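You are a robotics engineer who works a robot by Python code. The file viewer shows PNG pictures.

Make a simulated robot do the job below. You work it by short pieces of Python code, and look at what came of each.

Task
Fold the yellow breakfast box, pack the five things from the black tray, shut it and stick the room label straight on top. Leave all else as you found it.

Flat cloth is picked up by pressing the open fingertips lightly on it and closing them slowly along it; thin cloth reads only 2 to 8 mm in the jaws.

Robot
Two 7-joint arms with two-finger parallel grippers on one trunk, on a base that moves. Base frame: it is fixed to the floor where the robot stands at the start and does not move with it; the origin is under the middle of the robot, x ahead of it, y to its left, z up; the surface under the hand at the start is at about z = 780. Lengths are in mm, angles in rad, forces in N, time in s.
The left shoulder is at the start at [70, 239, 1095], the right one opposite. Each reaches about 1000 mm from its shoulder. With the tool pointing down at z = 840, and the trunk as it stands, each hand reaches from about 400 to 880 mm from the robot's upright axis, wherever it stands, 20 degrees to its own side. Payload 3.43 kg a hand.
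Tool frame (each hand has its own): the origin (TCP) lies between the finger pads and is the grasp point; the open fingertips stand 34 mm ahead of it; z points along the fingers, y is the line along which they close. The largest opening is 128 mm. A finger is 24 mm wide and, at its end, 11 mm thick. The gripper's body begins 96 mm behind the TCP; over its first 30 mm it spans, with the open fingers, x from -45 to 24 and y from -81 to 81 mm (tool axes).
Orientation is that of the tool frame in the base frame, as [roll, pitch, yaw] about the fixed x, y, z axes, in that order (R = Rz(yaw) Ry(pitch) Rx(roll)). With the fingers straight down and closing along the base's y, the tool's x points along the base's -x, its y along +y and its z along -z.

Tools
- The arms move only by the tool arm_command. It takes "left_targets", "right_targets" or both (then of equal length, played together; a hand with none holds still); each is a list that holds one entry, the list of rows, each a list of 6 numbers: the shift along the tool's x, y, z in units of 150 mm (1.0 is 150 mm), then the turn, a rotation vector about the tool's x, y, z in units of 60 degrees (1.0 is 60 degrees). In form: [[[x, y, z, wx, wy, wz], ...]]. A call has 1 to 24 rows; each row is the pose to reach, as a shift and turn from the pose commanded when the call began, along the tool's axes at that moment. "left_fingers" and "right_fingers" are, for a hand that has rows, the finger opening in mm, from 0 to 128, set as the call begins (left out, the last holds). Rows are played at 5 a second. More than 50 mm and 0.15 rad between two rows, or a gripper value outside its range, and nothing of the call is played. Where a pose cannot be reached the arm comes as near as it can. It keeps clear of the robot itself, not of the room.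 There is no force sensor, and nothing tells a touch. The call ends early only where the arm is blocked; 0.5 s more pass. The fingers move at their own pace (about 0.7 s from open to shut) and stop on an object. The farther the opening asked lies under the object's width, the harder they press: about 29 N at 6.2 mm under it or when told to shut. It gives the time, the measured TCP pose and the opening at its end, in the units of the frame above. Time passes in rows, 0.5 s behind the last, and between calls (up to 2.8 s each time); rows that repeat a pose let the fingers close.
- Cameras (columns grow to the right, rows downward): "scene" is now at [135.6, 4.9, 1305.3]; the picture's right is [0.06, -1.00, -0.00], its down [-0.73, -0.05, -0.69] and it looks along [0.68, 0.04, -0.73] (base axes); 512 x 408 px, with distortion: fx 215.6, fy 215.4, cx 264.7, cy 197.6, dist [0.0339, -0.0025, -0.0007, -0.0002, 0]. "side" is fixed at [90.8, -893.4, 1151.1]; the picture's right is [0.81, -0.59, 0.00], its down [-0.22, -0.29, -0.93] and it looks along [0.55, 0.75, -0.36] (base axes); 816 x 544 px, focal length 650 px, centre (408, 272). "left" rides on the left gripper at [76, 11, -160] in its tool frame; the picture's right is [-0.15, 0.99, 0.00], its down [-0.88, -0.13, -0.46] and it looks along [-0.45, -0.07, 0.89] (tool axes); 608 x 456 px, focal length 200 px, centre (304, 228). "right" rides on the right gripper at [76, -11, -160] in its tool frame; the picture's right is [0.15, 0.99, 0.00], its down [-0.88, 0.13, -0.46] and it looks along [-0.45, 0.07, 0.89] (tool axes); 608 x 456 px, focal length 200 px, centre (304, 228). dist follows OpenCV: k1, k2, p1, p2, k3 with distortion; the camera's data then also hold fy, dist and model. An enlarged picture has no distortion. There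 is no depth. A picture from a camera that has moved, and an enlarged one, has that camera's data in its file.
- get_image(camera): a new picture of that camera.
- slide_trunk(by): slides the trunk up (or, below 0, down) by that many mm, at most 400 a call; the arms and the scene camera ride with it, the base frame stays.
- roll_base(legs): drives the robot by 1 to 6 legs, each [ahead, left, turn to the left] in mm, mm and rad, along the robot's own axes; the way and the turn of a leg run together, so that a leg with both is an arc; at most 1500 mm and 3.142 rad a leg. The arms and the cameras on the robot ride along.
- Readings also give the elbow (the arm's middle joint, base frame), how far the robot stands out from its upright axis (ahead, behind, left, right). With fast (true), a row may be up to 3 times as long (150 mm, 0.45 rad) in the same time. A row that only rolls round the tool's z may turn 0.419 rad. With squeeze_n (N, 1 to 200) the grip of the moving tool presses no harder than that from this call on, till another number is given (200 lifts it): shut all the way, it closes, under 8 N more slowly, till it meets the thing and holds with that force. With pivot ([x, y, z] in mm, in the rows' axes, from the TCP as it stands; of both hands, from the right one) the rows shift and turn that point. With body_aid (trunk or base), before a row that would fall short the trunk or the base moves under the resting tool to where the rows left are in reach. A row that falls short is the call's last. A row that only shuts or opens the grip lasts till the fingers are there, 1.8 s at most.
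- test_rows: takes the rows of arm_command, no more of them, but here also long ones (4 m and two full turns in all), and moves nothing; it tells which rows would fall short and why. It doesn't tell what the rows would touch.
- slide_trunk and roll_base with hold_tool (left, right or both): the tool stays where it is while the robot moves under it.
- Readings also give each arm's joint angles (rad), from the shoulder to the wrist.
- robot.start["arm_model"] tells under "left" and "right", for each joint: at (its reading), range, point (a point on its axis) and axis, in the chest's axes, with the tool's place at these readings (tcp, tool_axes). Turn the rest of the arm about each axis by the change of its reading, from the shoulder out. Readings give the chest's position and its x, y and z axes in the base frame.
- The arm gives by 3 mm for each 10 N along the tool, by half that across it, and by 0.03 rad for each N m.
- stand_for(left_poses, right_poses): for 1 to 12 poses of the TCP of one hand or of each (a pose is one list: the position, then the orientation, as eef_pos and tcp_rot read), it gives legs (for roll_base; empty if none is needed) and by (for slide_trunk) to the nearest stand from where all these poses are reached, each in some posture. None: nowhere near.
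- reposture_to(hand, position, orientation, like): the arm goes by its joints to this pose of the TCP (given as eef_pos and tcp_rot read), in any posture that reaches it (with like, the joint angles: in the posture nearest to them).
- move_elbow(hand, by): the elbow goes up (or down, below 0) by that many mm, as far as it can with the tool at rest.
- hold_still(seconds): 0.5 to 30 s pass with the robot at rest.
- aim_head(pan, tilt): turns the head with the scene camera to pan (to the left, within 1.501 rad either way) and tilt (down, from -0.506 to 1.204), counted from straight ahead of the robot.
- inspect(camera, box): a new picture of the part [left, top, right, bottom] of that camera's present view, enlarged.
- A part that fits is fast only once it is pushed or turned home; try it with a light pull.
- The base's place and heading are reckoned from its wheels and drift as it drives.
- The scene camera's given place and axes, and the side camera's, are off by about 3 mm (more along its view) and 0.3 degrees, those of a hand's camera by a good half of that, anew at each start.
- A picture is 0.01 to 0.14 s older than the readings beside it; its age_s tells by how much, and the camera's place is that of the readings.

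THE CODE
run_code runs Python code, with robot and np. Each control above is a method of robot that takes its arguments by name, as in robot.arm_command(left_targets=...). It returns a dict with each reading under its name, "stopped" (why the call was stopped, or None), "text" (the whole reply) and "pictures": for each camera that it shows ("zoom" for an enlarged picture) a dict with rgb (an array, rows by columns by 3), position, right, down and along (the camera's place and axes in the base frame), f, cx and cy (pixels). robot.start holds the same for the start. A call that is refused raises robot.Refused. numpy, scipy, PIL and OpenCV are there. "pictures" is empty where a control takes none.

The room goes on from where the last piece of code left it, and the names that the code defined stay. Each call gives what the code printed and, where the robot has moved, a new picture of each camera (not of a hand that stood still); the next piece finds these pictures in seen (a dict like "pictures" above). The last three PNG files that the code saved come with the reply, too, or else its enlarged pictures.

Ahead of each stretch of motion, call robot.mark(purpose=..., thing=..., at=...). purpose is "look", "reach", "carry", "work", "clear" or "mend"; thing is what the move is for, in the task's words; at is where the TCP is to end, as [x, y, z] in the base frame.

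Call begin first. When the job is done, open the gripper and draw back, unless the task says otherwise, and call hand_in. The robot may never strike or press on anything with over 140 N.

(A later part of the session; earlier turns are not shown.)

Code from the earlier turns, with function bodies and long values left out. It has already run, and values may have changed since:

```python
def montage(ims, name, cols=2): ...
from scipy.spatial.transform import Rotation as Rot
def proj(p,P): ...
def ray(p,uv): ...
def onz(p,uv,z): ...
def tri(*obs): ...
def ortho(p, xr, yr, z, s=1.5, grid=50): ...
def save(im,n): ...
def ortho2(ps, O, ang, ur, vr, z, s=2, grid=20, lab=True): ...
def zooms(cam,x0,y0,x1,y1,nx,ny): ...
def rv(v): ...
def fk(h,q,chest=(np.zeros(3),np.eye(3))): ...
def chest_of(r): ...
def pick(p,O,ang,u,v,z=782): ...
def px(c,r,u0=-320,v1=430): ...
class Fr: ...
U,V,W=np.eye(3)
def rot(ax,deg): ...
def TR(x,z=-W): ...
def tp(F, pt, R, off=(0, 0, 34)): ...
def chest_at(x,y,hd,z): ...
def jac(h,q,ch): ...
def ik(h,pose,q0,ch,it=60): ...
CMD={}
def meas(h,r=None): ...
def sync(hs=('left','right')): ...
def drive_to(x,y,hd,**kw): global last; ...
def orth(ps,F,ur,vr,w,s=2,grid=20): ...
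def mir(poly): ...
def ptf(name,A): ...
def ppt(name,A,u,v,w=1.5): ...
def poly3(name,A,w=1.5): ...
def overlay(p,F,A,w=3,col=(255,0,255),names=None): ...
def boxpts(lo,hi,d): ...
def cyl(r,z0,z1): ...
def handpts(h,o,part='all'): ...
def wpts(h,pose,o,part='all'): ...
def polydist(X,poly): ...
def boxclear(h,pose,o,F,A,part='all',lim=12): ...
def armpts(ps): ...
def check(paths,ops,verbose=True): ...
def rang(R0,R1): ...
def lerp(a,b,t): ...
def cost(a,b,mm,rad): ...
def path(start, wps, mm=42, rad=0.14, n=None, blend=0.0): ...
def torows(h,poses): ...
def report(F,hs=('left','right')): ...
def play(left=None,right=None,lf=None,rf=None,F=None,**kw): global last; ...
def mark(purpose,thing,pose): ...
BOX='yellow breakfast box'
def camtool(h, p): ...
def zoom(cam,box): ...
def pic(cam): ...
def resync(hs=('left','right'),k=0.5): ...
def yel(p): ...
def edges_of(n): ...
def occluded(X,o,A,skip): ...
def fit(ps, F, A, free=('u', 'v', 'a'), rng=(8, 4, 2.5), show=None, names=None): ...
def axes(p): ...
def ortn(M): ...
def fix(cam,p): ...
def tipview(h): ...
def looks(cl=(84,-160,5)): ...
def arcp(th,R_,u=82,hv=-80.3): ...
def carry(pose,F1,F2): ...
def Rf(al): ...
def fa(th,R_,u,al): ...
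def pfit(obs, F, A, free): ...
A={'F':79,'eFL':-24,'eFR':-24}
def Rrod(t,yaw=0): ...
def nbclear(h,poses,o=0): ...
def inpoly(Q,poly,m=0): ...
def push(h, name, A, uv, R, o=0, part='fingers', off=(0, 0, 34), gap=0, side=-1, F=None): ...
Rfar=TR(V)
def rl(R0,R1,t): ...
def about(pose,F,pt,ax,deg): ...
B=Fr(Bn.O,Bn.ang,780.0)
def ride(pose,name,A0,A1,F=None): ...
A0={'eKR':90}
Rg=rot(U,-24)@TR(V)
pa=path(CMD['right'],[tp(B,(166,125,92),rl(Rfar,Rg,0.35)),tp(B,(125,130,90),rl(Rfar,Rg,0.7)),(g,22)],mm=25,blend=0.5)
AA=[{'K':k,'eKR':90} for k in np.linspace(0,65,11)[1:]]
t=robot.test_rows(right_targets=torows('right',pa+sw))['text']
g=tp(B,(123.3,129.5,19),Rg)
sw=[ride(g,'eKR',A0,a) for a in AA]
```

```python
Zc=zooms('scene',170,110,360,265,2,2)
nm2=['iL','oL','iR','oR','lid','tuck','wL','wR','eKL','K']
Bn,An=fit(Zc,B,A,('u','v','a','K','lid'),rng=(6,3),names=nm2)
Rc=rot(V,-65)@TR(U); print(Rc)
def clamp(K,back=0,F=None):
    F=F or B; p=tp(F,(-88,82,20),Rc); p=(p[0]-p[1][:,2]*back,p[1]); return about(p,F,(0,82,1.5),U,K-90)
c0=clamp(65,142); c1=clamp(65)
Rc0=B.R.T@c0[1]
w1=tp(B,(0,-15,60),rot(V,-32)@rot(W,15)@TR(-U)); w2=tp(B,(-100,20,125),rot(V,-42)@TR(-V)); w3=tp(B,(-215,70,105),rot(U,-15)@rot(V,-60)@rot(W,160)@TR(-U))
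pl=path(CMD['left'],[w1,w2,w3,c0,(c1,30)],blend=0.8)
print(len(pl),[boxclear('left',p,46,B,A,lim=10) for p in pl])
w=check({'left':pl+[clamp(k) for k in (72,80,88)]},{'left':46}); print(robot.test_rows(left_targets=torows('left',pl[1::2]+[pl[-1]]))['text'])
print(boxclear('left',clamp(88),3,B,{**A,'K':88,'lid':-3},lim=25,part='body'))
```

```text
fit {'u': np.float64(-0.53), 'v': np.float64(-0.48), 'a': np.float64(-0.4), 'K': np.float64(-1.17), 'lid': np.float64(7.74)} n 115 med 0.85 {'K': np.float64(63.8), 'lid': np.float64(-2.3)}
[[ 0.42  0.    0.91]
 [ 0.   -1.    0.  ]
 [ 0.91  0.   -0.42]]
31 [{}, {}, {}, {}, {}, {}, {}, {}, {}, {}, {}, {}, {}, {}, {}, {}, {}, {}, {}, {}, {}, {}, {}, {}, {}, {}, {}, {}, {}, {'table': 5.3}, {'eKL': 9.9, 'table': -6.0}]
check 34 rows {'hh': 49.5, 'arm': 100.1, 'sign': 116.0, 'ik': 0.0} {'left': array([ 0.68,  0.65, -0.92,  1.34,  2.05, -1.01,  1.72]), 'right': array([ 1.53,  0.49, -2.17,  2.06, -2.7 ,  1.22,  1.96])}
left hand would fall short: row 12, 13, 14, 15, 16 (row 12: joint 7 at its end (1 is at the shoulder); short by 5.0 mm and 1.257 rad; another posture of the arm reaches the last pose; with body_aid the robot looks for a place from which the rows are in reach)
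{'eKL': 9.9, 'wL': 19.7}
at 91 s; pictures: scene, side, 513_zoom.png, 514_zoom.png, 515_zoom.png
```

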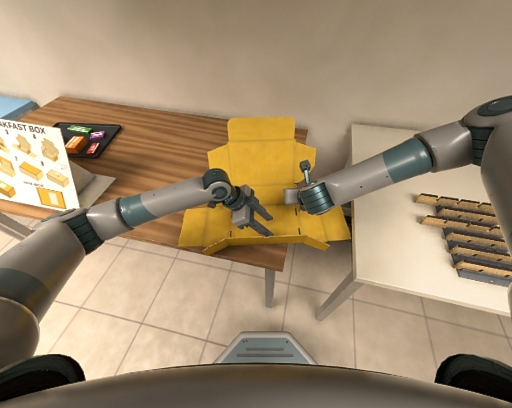

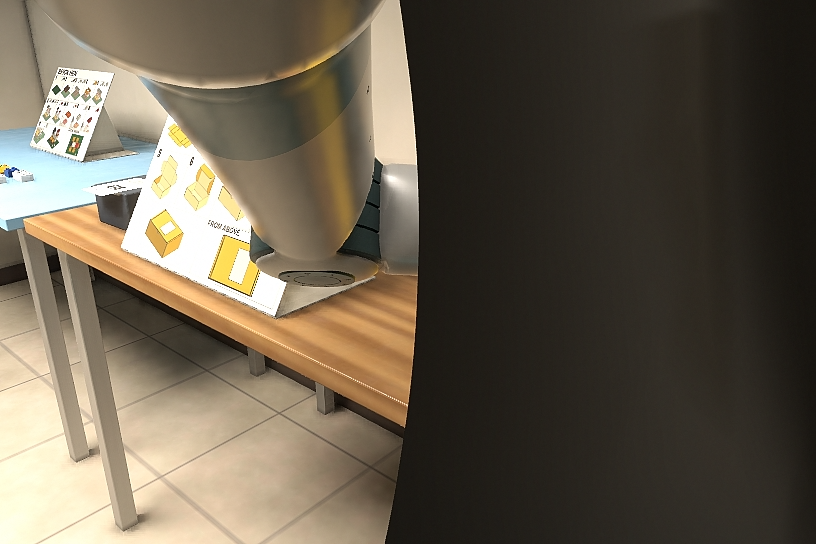

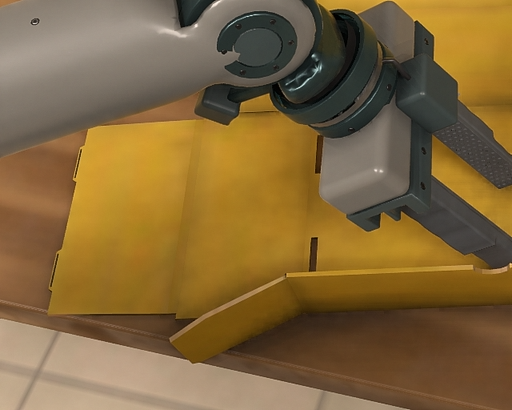

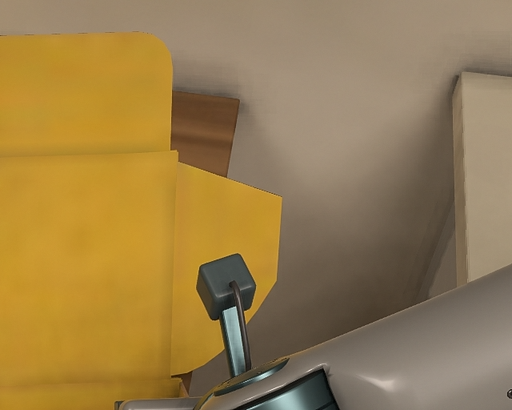

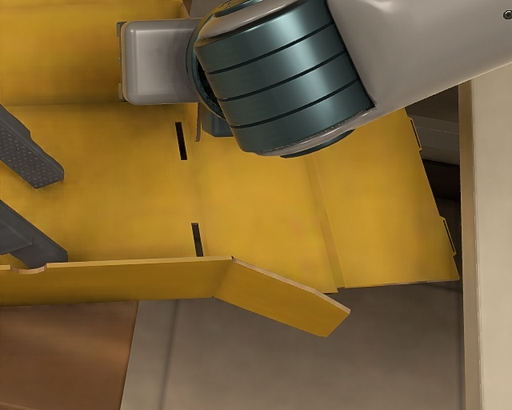

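```python
def torows(h,poses):
    P0,R0=CMD[h]; out=[]; prev=np.zeros(3)
    for P,R in poses:
        w=Rot.from_matrix(R0.T@R).as_rotvec(); n=np.linalg.norm(w)
        if n>1e-6:
            w2=w*(1-2*np.pi/n)
            if np.linalg.norm(w2-prev)<np.linalg.norm(w-prev): w=w2
        prev=w; out.append([float(x) for x in np.r_[R0.T@(P-P0)/150,w/(np.pi/3)]])
    return [out]
def test(left=None,right=None):
    a={}
    for h,p in (('left',left),('right',right)):
        if p:
            idx=np.unique(np.linspace(0,len(p)-1,min(24,len(p))).round().astype(int)); a[h+'_targets']=torows(h,[p[i] for i in idx])
    t=robot.test_rows(**a)['text']; print(t); return 'every row' in t
B=Fr(Bn.O,Bn.ang,780.0); A.update(K=64,lid=-2.5)
def clamp(K,back=0,F=None):
    F=F or B; p=tp(F,(-90,82,28),Rc); p=(p[0]-p[1][:,2]*back,p[1]); return about(p,F,(0,82,1.5),U,K-90)
c0=clamp(64,140); c1=clamp(64); cm=clamp(64,100)
w1=tp(B,(0,-18,55),rot(V,-32)@rot(W,8)@TR(-U)); w2=tp(B,(-100,20,125),rot(V,-42)@TR(-V)); w3=tp(B,(-222,65,100),rot(U,-15)@rot(V,-60)@rot(W,160)@TR(-U))
pl=path(CMD['left'],[w1,w2,w3,c0],blend=0.8,rad=0.147)
pl2=path(c0,[c1],mm=30)
print(len(pl),[boxclear('left',p,36,B,A,lim=10) for p in pl+pl2])
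w=check({'left':pl+pl2+[clamp(k) for k in (72,80,88)]},{'left':36})
print(boxclear('left',clamp(88),3,B,{**A,'K':88,'lid':-1},lim=25,part='body'))
if test(pl+pl2):
    mark('reach',BOX,c1); play(pl,None,36)
    save(overlay(pic('left'),B,A),'a.png')
```

```text
25 [{}, {}, {}, {}, {}, {}, {}, {}, {}, {}, {}, {}, {}, {}, {}, {}, {}, {}, {}, {}, {}, {}, {}, {}, {}, {}, {}, {}, {}, {'table': 2.5}]
check 33 rows {'hh': 57.5, 'arm': 108.1, 'sign': 109.6, 'ik': 0.0} {'left': array([ 0.7 ,  0.66, -0.95,  1.35,  2.07, -1.01,  1.72]), 'right': array([ 1.53,  0.49, -2.17,  2.06, -2.7 ,  1.22,  1.96])}
{'eKL': 14.3, 'wL': 22.0}
every row is in reach
t 97.6 ["left joints allow a turn about the tool's z of: [4.887, -1.222]"]
left tip [-220.   120.4   76.3] meas-cmd [-3.2  0.6 -2.3] rot [ 0.1 -0.2  0.3] open 35.9 q [0.894, 0.681, -0.958, 0.925, 2.264, -1.51, 1.873] elbow [-496. -162.  261.]
at 98 s; pictures: scene, left, side, a.png
```

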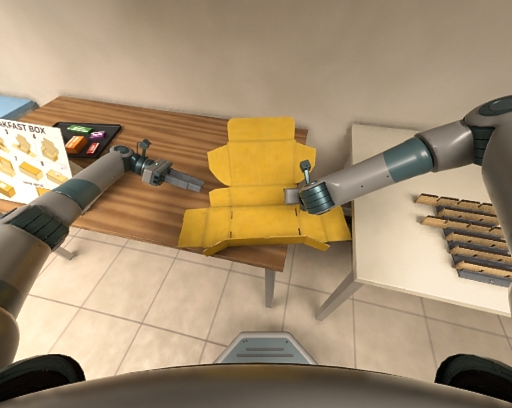

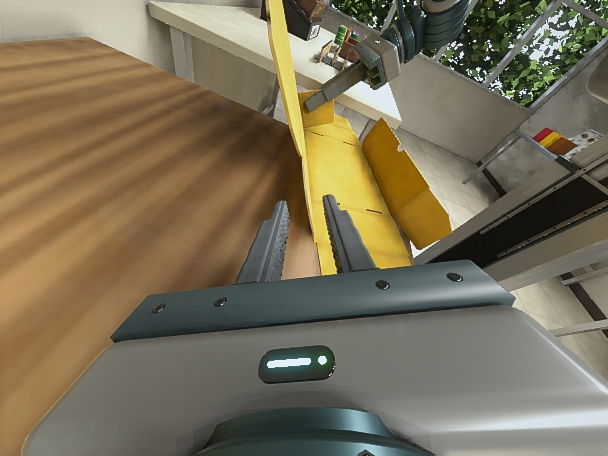

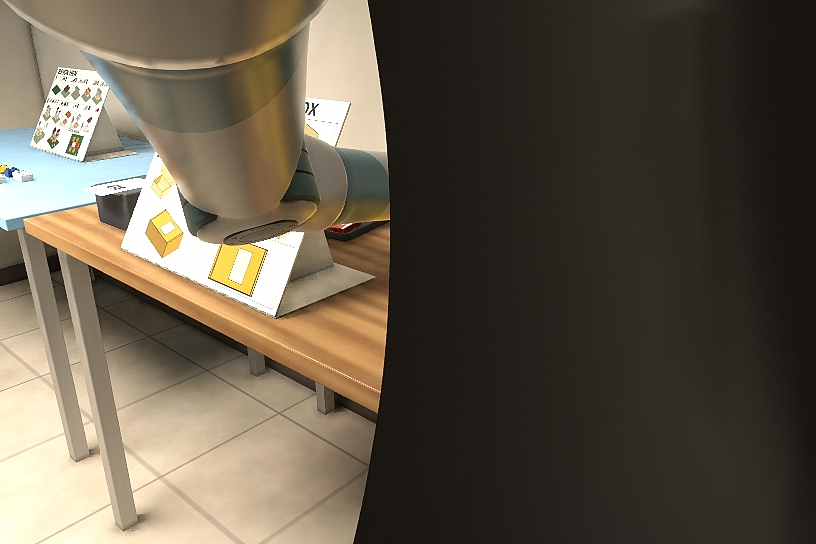

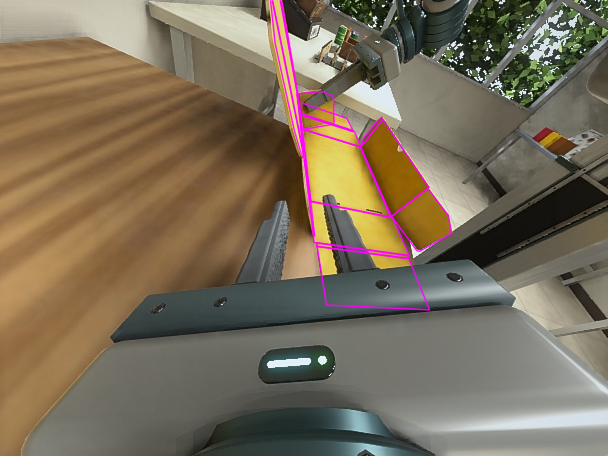

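```python
resync(('left',),0.3)
Zl=[zoom('left',[250,60,460,290]),zoom('left',[240,0,400,160])]
Bl,Al=fit(Zl+Zc,B,A,('u','v','a','K'),rng=(5,3))
B=Fr(Bl.O,Bl.ang,780.0); K=Al['K']
c1=clamp(K)
pl2=path(CMD['left'],[c1],mm=30)
mark('reach',BOX,c1); play(pl2,None)
play([c1,c1],None,0)
save(overlay(pic('left'),B,Al),'a.png')
```

```text
fit {'u': np.float64(0.09), 'v': np.float64(-0.64), 'a': np.float64(-0.11), 'K': np.float64(-0.85)} n 269 med 1.28 {'K': np.float64(63.1)}
t 99.1 ["left joints allow a turn about the tool's z of: [5.061, -1.222]"]
left tip [-87.8  92.2  25.5] meas-cmd [ 2.1 -1.8  0.1] rot [-0.2 -0.3  0.1] open 35.9 q [0.803, 0.562, -1.005, 1.089, 2.199, -1.264, 1.972] elbow [-452. -165.  216.]
t 99.9 ["left joints allow a turn about the tool's z of: [5.061, -1.222]"]
left tip [-87.9  92.   25.1] meas-cmd [ 2.  -2.  -0.3] rot [-0.5 -0.3  0.3] open 2.6 q [0.803, 0.562, -1.005, 1.087, 2.201, -1.264, 1.974] elbow [-452. -165.  216.]
at 100 s; pictures: scene, left, side, a.png
```

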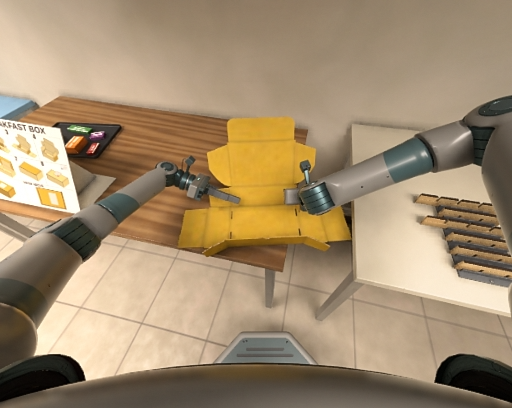

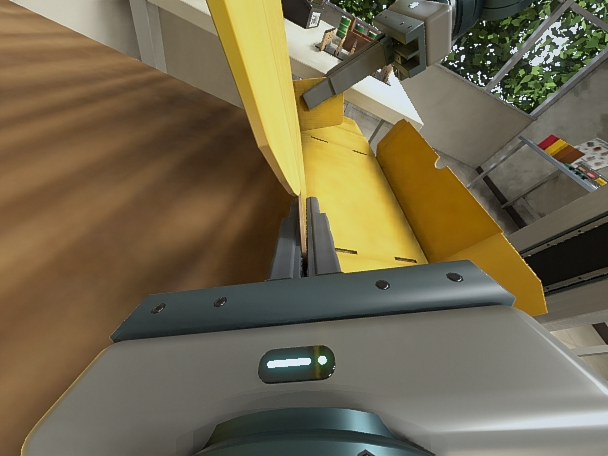

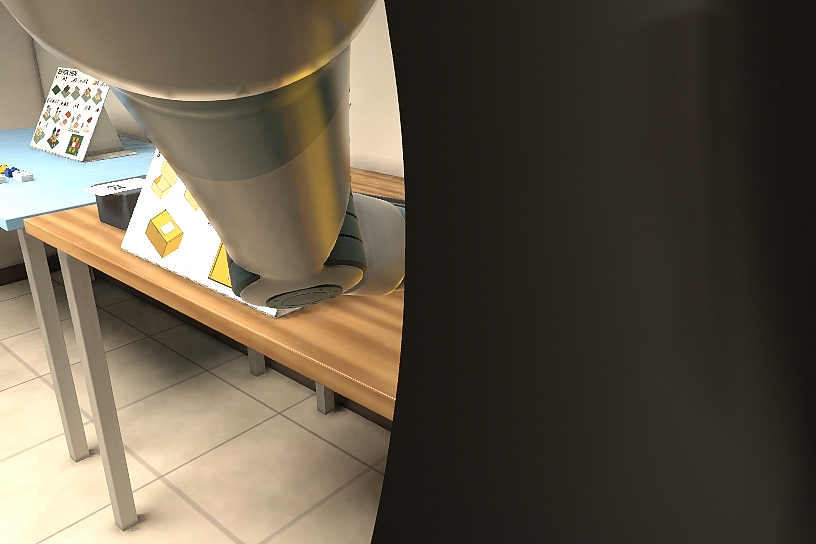

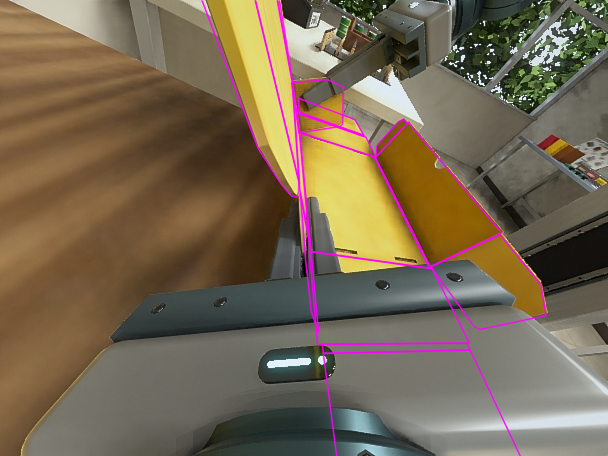

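```python
oo=72; fo=(0,oo/2+5.5,34); Rv=TR(-U)
Ae=lambda e,F_=79:{**A,'F':F_,'eFR':e}
e0=push('right','eFR',Ae(-24),(123+56,-82-24),Rv,oo,'f+',fo,gap=8); print(B.inv(e0[0]+e0[1]@fo))
Rc_=B.R.T@CMD['right'][1]
r1=(CMD['right'][0]-CMD['right'][1][:,2]*72,CMD['right'][1])
st=B.inv(e0[0]+e0[1]@fo)
pr=path(CMD['right'],[(r1,28),tp(B,(st[0],st[1]-5,104),rl(Rc_,Rv,0.9),fo),(e0,30)],blend=0.7)
pl=[c1,c1]+[clamp(k) for k in np.linspace(K,88,7)[1:]]
pl+=[(pl[-1][0]-[0,0,1.5],pl[-1][1])]
A.update(K=88,lid=-1)
print([boxclear('right',p,oo,B,A,lim=10) for p in pr[2:]],nbclear('right',pr,oo))
es=(-15,5,25,45,65,85,103,120,135)
def earpose(e):
    p=push('right','eFR',Ae(e,np.interp(e,[-24,40],[79,86])),(123+54,-82-24),Rv,oo,'f+',fo); t=B.inv(p[0]+p[1]@fo); t[2]=22; return tp(B,t,Rv,fo)
pe=[earpose(e) for e in es]
for e,p in zip(es,pe): print(e,B.inv(p[0]+p[1]@fo).round(),boxclear('right',p,oo,B,Ae(e),part='f-',lim=15))
w=check({'left':pl,'right':pr+pe},{'right':oo})
if test(pl) and test(None,pr+pe):
    mark('reach',BOX,e0); play(pl,pr,None,oo)
    save(overlay(zoom('scene',[170,90,370,280]),B,A),'a.png')
```

```text
[ 160.06 -140.02   14.67]
[{}, {}, {}, {}, {}, {}, {}, {}, {}, {}, {}, {}, {}, {}, {'eFR': 8.0}] 77.0
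-15 [ 169. -123.   22.] {}
5 [ 179. -102.   22.] {}
25 [181. -82.  22.] {}
45 [176. -60.  22.] {}
65 [163. -43.  22.] {}
85 [142. -31.  22.] {'F': 12.2, 'eFR': 12.7}
103 [125. -28.  22.] {'F': 6.7, 'eFR': 7.5}
120 [109. -30.  22.] {'F': 8.5, 'eFR': 9.3}
135 [ 95. -36.  22.] {'F': 14.5}
check 26 rows {'hh': 165.0, 'arm': 293.4, 'sign': 221.5, 'ik': 10.1} {'left': array([ 0.69,  0.66, -0.94,  1.36,  2.07, -1.01,  1.72]), 'right': array([ 1.81,  0.25, -2.44,  2.06, -1.77,  0.76,  0.17])}
every row is in reach
right hand would fall short: row 11, 12, 13 (row 11: joint 4 at its end (1 is at the shoulder); short by 11.0 mm and 0.07 rad; another posture of the arm reaches the last pose; with body_aid the robot looks for a place from which the rows are in reach)
at 100 s; pictures: scene, side
```

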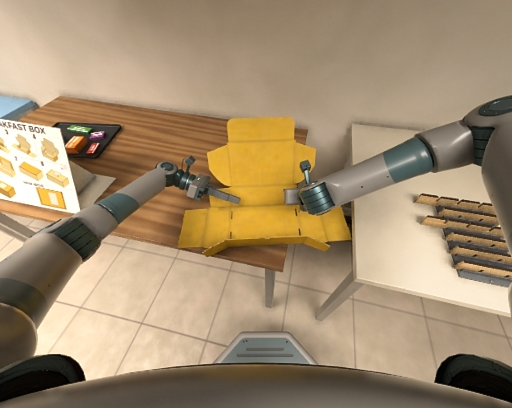

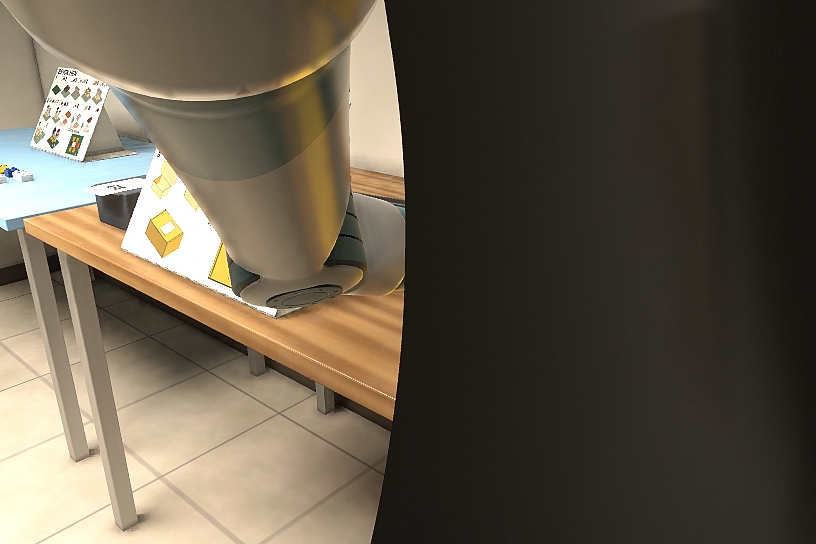

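```python
e0=tp(B,(163,-141,22),rot(U,-1)@Rv,fo)
pr=path(CMD['right'],[(r1,28),tp(B,(163,-146,98),rot(U,-9)@rl(Rc_,Rv,0.93),fo),(e0,28)],blend=0.7)
print([boxclear('right',p,oo,B,A,lim=10) for p in pr[2:]],nbclear('right',pr,oo))
w=check({'left':pl,'right':pr+pe},{'right':oo})
if test(None,pr+pe):
    mark('reach',BOX,e0); play(pl,pr,None,oo)
    save(overlay(zoom('scene',[170,90,370,280]),B,A),'a.png'); save(overlay(pic('left'),B,A),'b.png'); save(overlay(pic('right'),B,A),'c.png')
```

```text
[{}, {}, {}, {}, {}, {}, {}, {}, {}, {}, {}, {}, {}, {}, {}, {'eFR': 7.3}] 74.1
check 27 rows {'hh': 164.9, 'arm': 293.4, 'sign': 221.5, 'ik': 0.0} {'left': array([ 0.69,  0.66, -0.94,  1.36,  2.07, -1.01,  1.72]), 'right': array([ 1.81,  0.25, -2.44,  2.06, -1.77,  0.76,  0.17])}
every row is in reach
t 105.1 ["left joints allow a turn about the tool's z of: [4.712, -1.745]", "right joints allow a turn about the tool's z of: [2.967, -3.491]"]
left tip [-88.3  82.6  28.1] meas-cmd [ 1.7 -0.4  1.5] rot [-0.5 -0.3  0.3] open 2.6 q [0.698, 0.679, -0.96, 1.393, 2.082, -0.986, 1.745] elbow [-499. -209.  207.]
right tip [ 163.5 -184.4   24. ] meas-cmd [ 0.6 -2.   1.3] rot [0.  0.2 0.2] open 72.2 q [1.578, 0.616, -2.217, 2.41, -2.061, 1.147, 0.274] elbow [ 461. -127.  447.]
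at 105 s; pictures: scene, right, left, side, a.png, b.png, c.png
```

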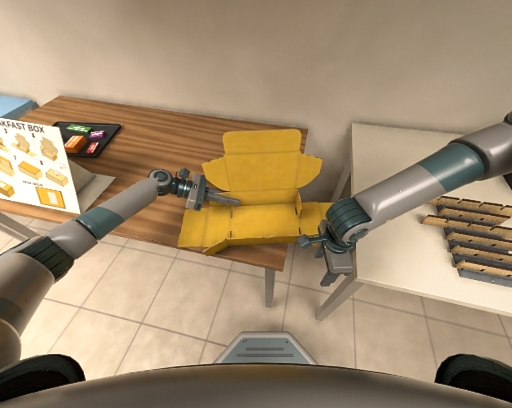

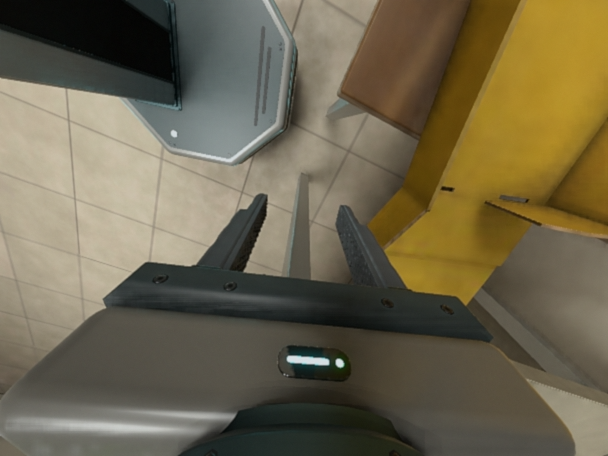

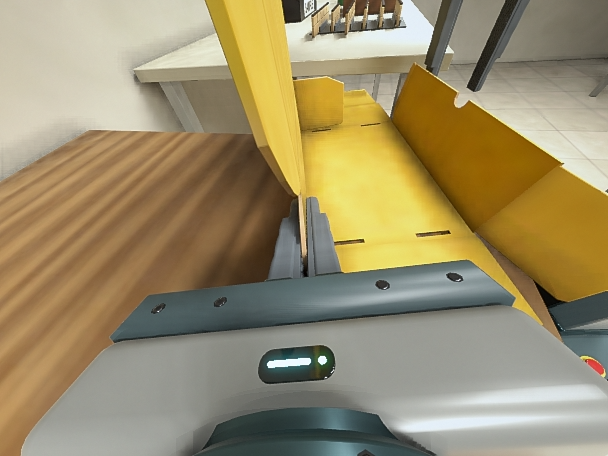

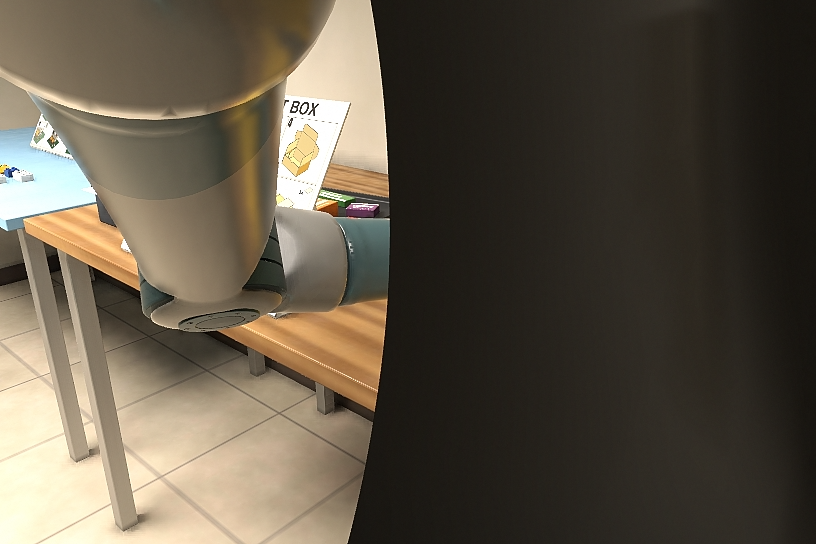

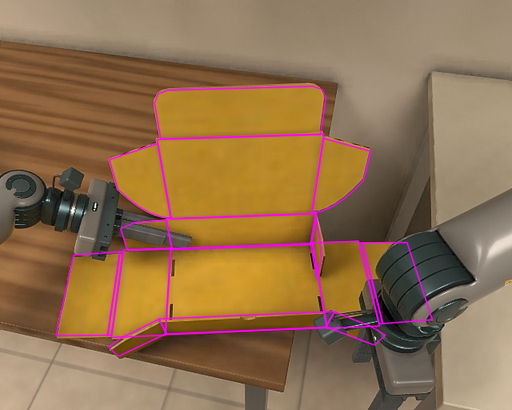

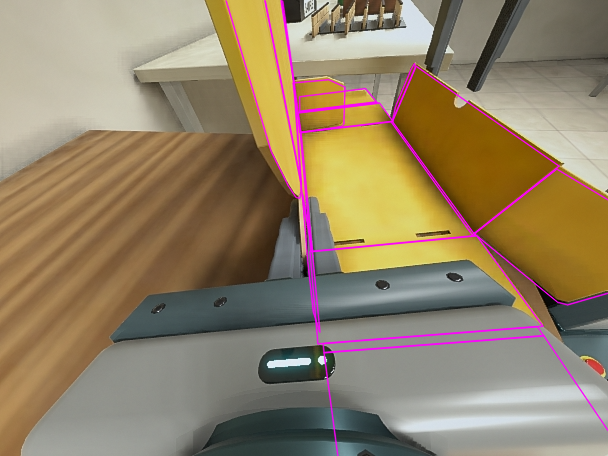

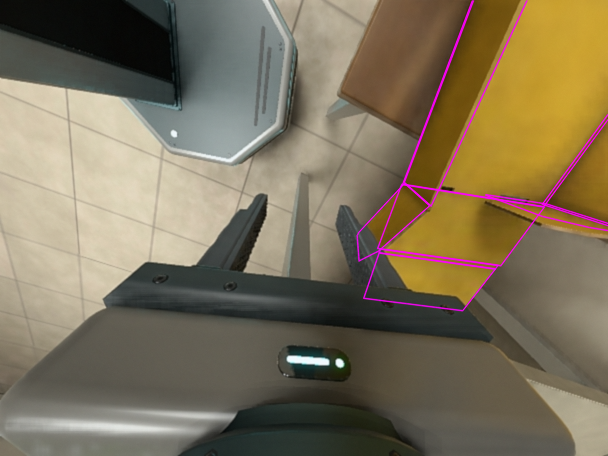

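```python
mark('work',BOX,pe[-1])
play(None,pe)
A.update(eFR=135,F=84)
im1=[overlay(pic('right'),B,A,names=['F','eFR','floor']),overlay(zoom('left',[290,30,500,190]),B,A,names=['F','eFR','floor'])]
montage(im1,'a.png')
```

```text
t 107.4 ["right joints allow a turn about the tool's z of: [3.142, -3.142]"]
right tip [117.1 -80.7  24.1] meas-cmd [21.8 -4.2  2.1] rot [ 1.5 -1.2 -4.8] open 69.8 q [1.569, 0.485, -2.086, 2.121, -1.885, 1.162, 0.175] elbow [ 410. -101.  446.]
at 107 s; pictures: scene, right, left, side, a.png
```

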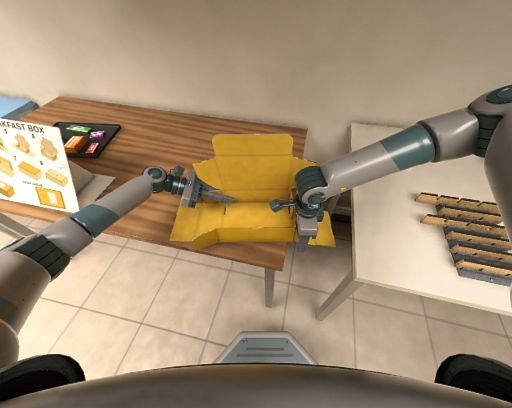

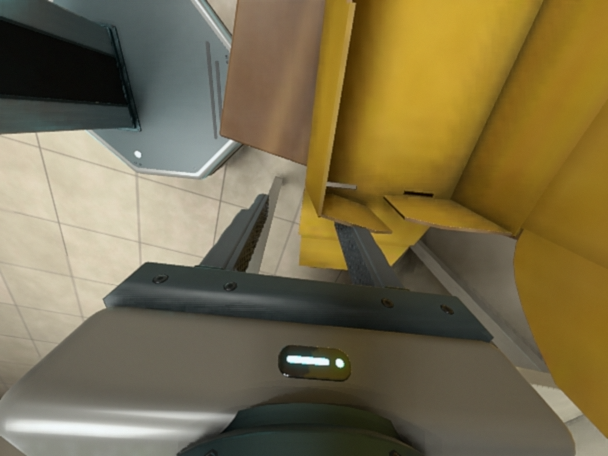

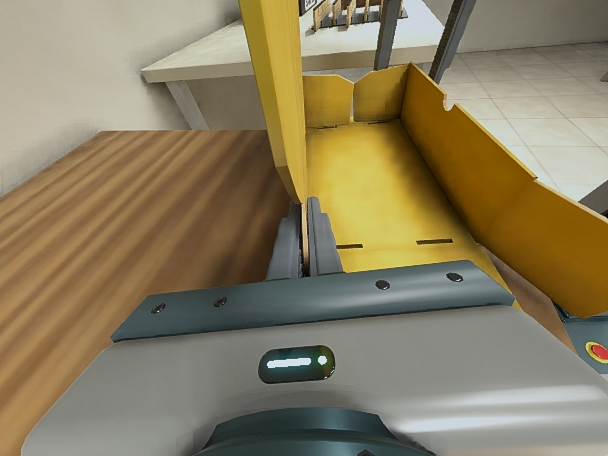

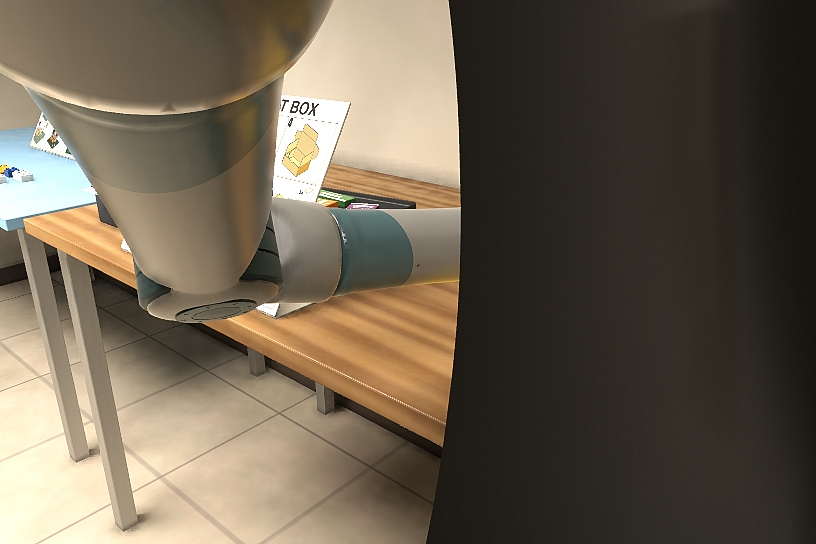

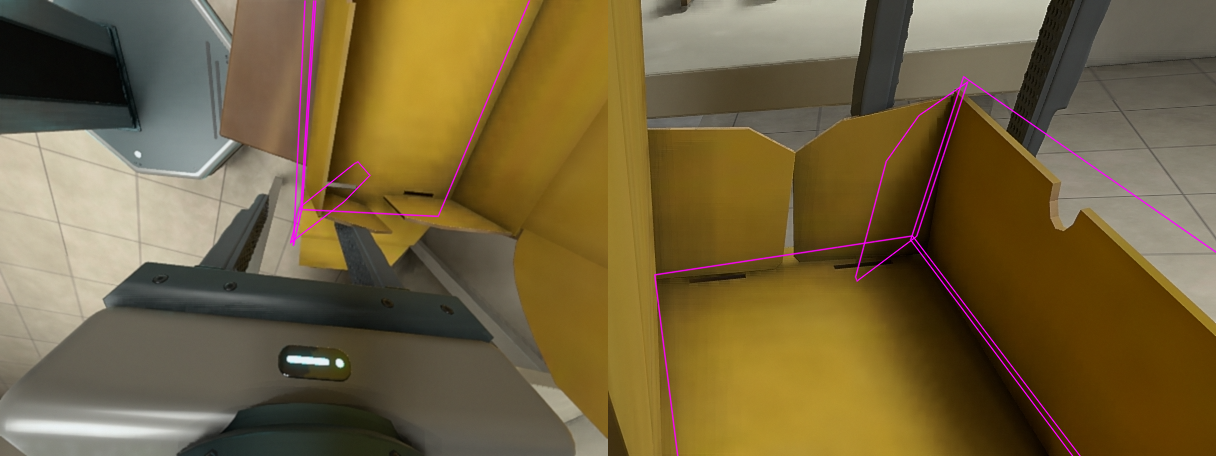

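```python
z_j=[zoom('left',[290,50,430,155])['rgb'],zoom('right',[280,150,440,270])['rgb']]
report(B)
cur=B.inv(meas('right')[0]+meas('right')[1]@fo); print(cur)
pr=path(CMD['right'],[tp(B,(128,-40,22),Rv,fo),tp(B,(158,-52,22),Rv,fo)],mm=20)
mark('mend',BOX,pr[-1]); play(None,pr)
report(B)
montage(z_j+[zoom('left',[290,50,430,155])['rgb'],zoom('right',[250,130,450,280])['rgb']],'a.png')
```

```text
left tip [-105.9   91.6   30.6] meas-cmd [-15.7   8.2   4.5] rot [1.2 0.6 0.2] open 4.7 q [0.709, 0.693, -0.946, 1.365, 2.087, -1.016, 1.707] elbow [-500. -208.  214.]
right tip [117.1 -80.7  24.1] meas-cmd [21.8 -4.2  2.1] rot [ 1.5 -1.2 -4.8] open 69.8 q [1.569, 0.485, -2.086, 2.121, -1.885, 1.162, 0.175] elbow [ 410. -101.  446.]
[120.58 -39.31  25.22]
t 108.9 ["right joints allow a turn about the tool's z of: [3.142, -3.142]"]
right tip [160.6 -94.9  21.5] meas-cmd [ 2.7 -1.4 -0.5] rot [-0.   0.2  0.1] open 72.4 q [1.567, 0.616, -2.126, 2.168, -1.913, 1.117, 0.01] elbow [ 459. -126.  451.]
left tip [-88.6  81.7  26.9] meas-cmd [ 1.5 -1.1  0.6] rot [-0.4  0.3  0. ] open 2.5 q [0.7, 0.674, -0.965, 1.379, 2.077, -0.995, 1.735] elbow [-495. -205.  209.]
right tip [160.6 -94.9  21.5] meas-cmd [ 2.7 -1.4 -0.5] rot [-0.   0.2  0.1] open 72.4 q [1.567, 0.616, -2.126, 2.168, -1.913, 1.117, 0.01] elbow [ 459. -126.  451.]
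at 109 s; pictures: scene, right, left, side, a.png
```

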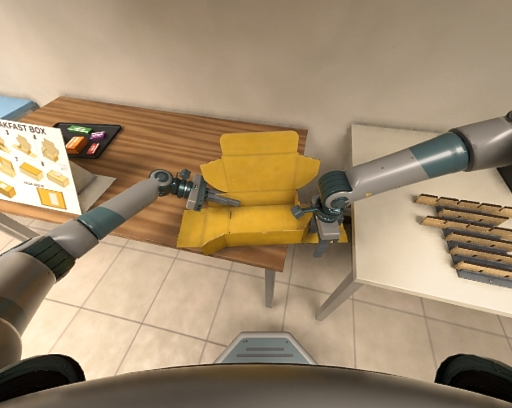

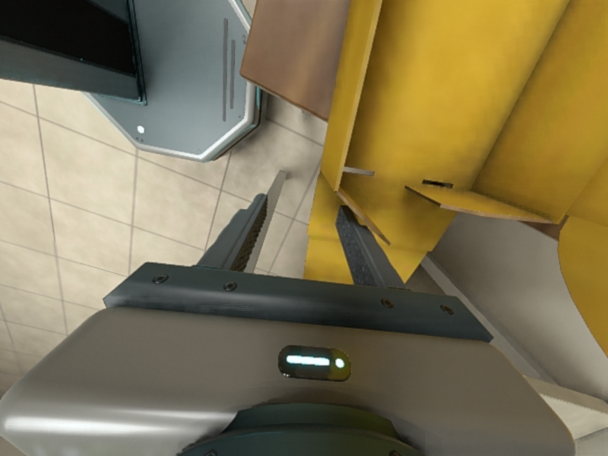

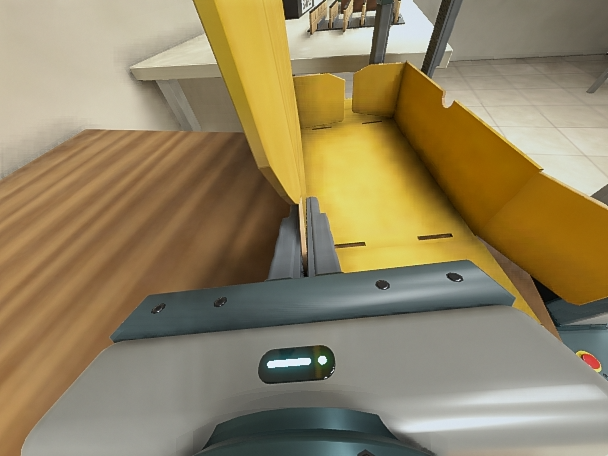

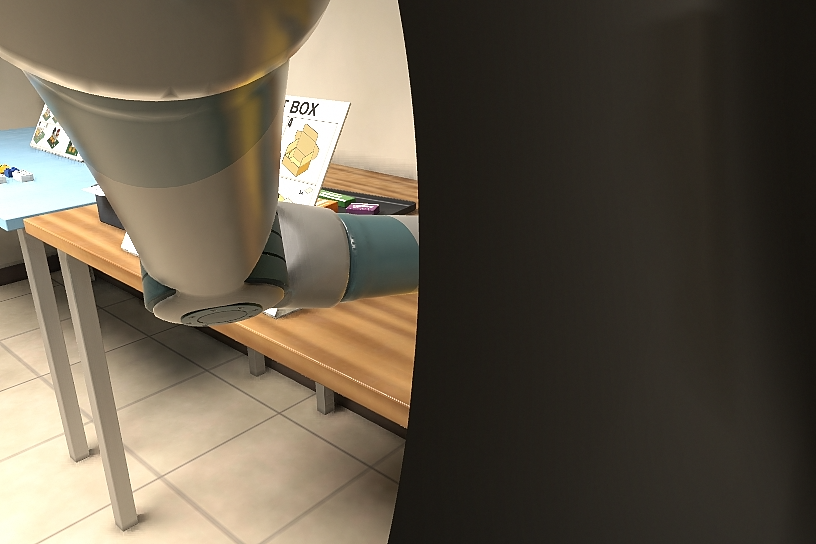

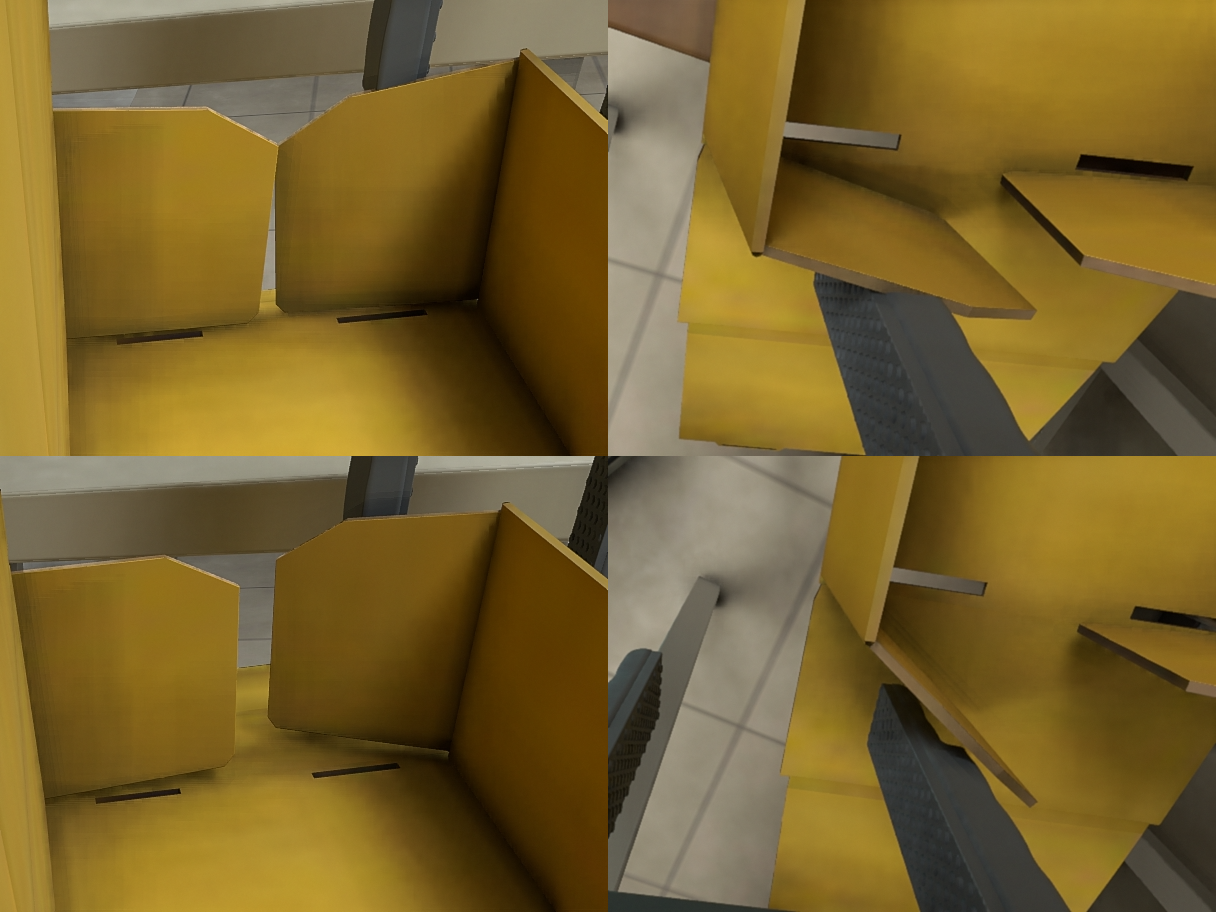

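```python
A.update(F=83,eFR=55,K=85,eKR=88)
Zc=zooms('scene',170,120,360,265,2,2); Zl=[zoom('left',[290,50,430,155]),zoom('left',[380,50,608,310])]; Zr=[zoom('right',[280,0,608,290])]
Bn,An=fit(Zc+Zl+Zr,B,A,('u','v','a','K','lid','F','eFL','oR'),rng=(8,5,3))
montage([overlay(z,Bn,An) for z in Zl+Zr+[zoom('scene',[170,110,360,275])]],'a.png')
```

```text
fit {'u': np.float64(-5.7), 'v': np.float64(-1.04), 'a': np.float64(0.32), 'K': np.float64(1.69), 'lid': np.float64(0.43), 'F': np.float64(5.56), 'eFL': np.float64(1.65), 'oR': np.float64(-6.65)} n 237 med 1.01 {'K': np.float64(86.7), 'lid': np.float64(-0.6), 'F': np.float64(88.6), 'eFL': np.float64(-22.3), 'oR': np.float64(-6.7)}
at 109 s; pictures: a.png
```

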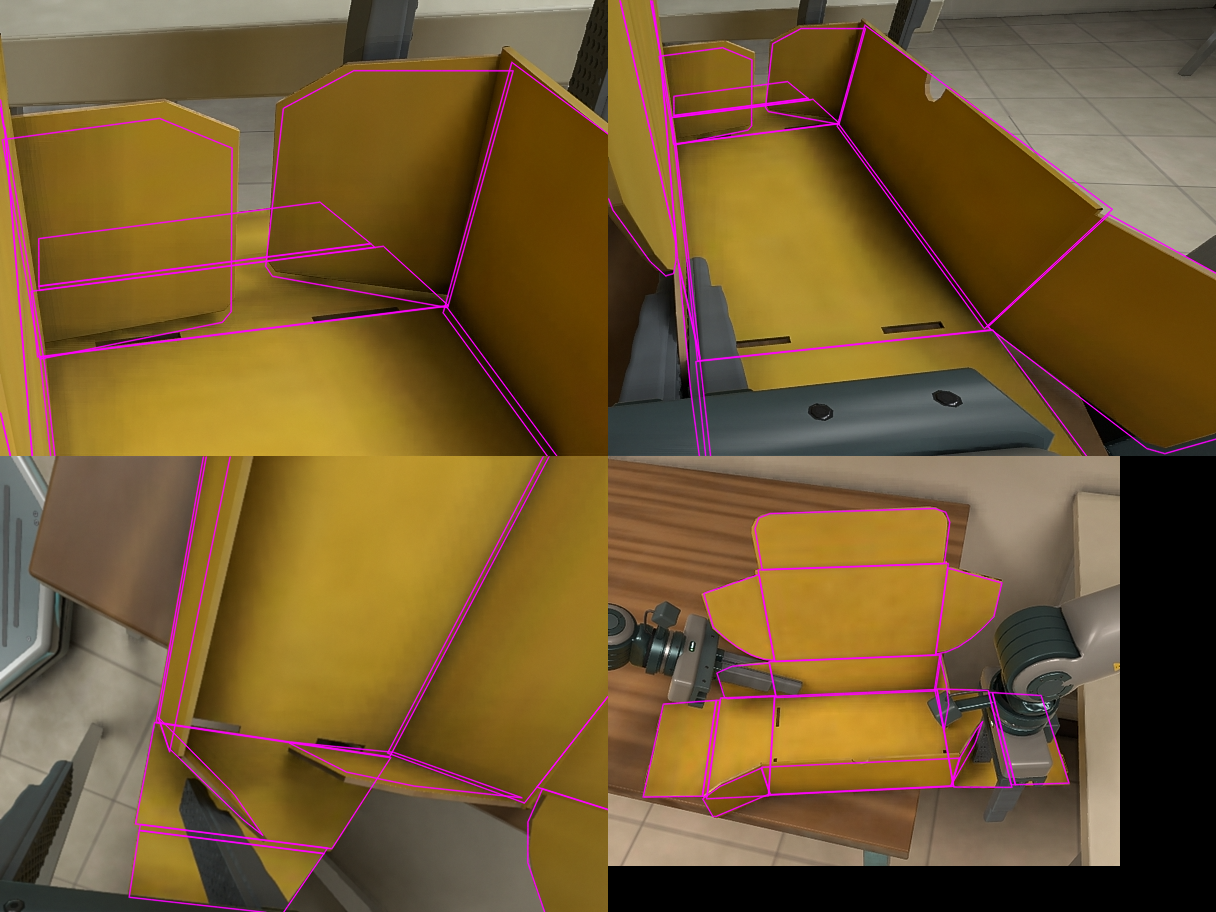

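```python
B=Fr(Bn.O,Bn.ang,780.0); A.update(K=87,oR=-6,lid=-0.5)
print(B.inv(CMD['right'][0]+CMD['right'][1]@fo))
pr=[tp(B,p,Rv,fo) for p in ((160,-61,23),(151,-64,25),(141,-63,27),(131,-61,29))]
mark('work',BOX,pr[-1]); play(None,pr)
montage([zoom('left',[290,50,430,155])['rgb'],zoom('right',[250,130,450,280])['rgb']],'a.png')
```

```text
[163.41 -51.87  22.  ]
t 110.3 ["right joints allow a turn about the tool's z of: [3.142, -3.142]"]
right tip [ 133.2 -102.5   27.6] meas-cmd [ 2.1  0.2 -1.4] rot [-0.3 -0.1 -0.4] open 71.8 q [1.555, 0.541, -2.089, 2.178, -1.902, 1.155, 0.094] elbow [ 440. -109.  449.]
at 110 s; pictures: scene, right, side, a.png
```

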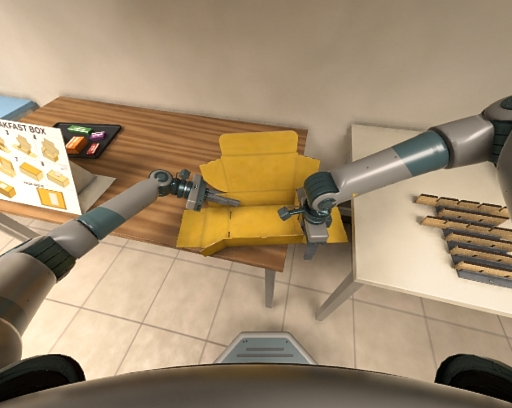

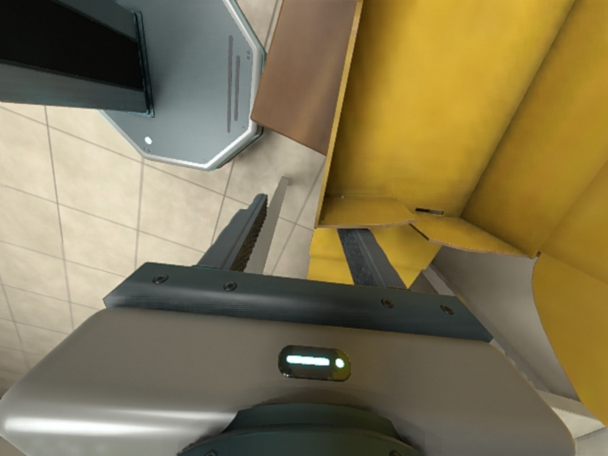

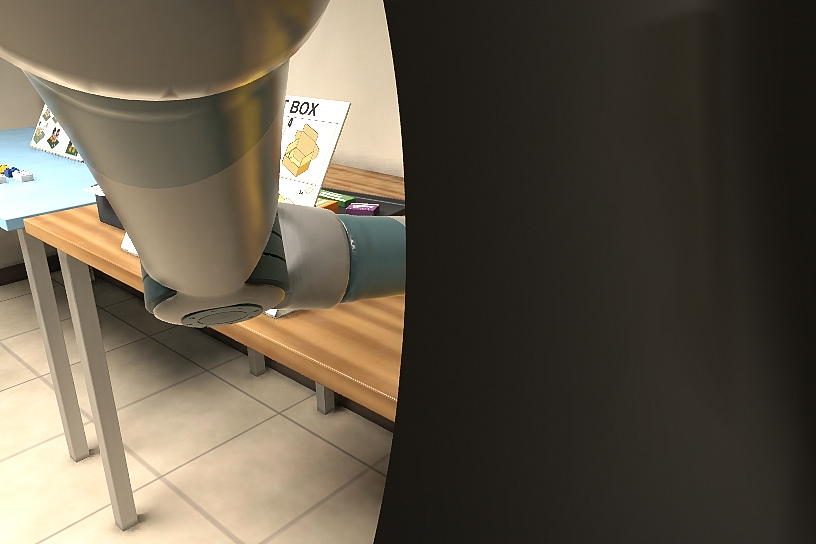

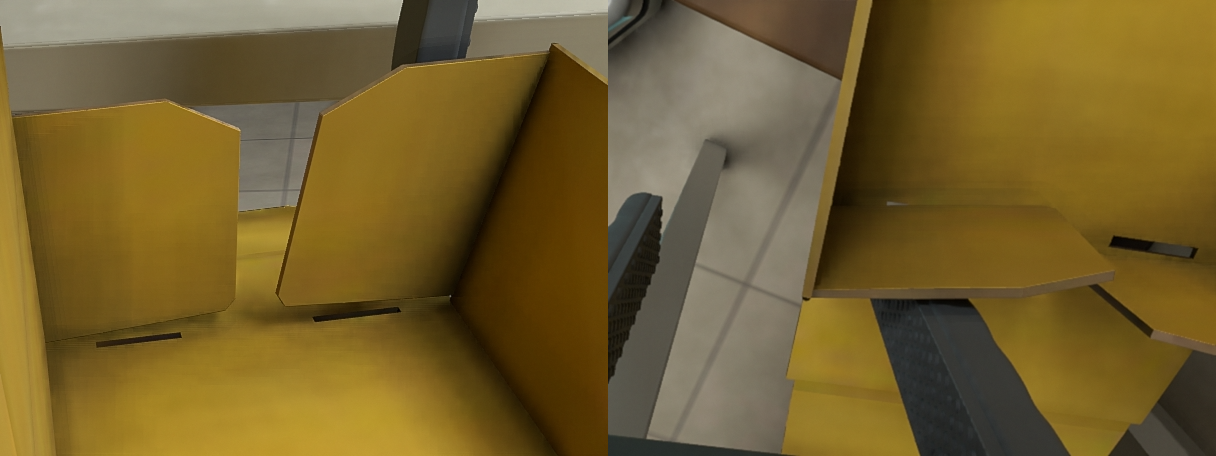

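```python
pr=[tp(B,p,Rv,fo) for p in ((119,-54,28),(106,-47,26),(93,-44,24),(82,-45,24))]
mark('work',BOX,pr[-1]); play(None,pr)
im=[pic('right')['rgb']]
p=tp(B,(78,-80,24),Rv); 
play(None,path(CMD['right'],[p],n=3),None,13)
montage(im+[pic('right')['rgb'],zoom('left',[290,50,470,185])['rgb']],'a.png')
```

```text
t 111.8 ["right joints allow a turn about the tool's z of: [3.316, -3.316]"]
right tip [ 84.  -87.   24.2] meas-cmd [ 2.  -0.5  0.2] rot [-0.1  0.1 -0.2] open 72.3 q [1.541, 0.417, -2.058, 2.091, -1.864, 1.155, 0.124] elbow [391. -86. 441.]
t 113.0 ["right joints allow a turn about the tool's z of: [3.316, -3.142]"]
right tip [ 78.2 -79.9  23.7] meas-cmd [ 0.2  0.1 -0.3] rot [-0.  -0.   0.1] open 11.6 q [1.541, 0.407, -2.054, 2.066, -1.854, 1.155, 0.101] elbow [388. -87. 440.]
at 113 s; pictures: scene, right, side, a.png
```

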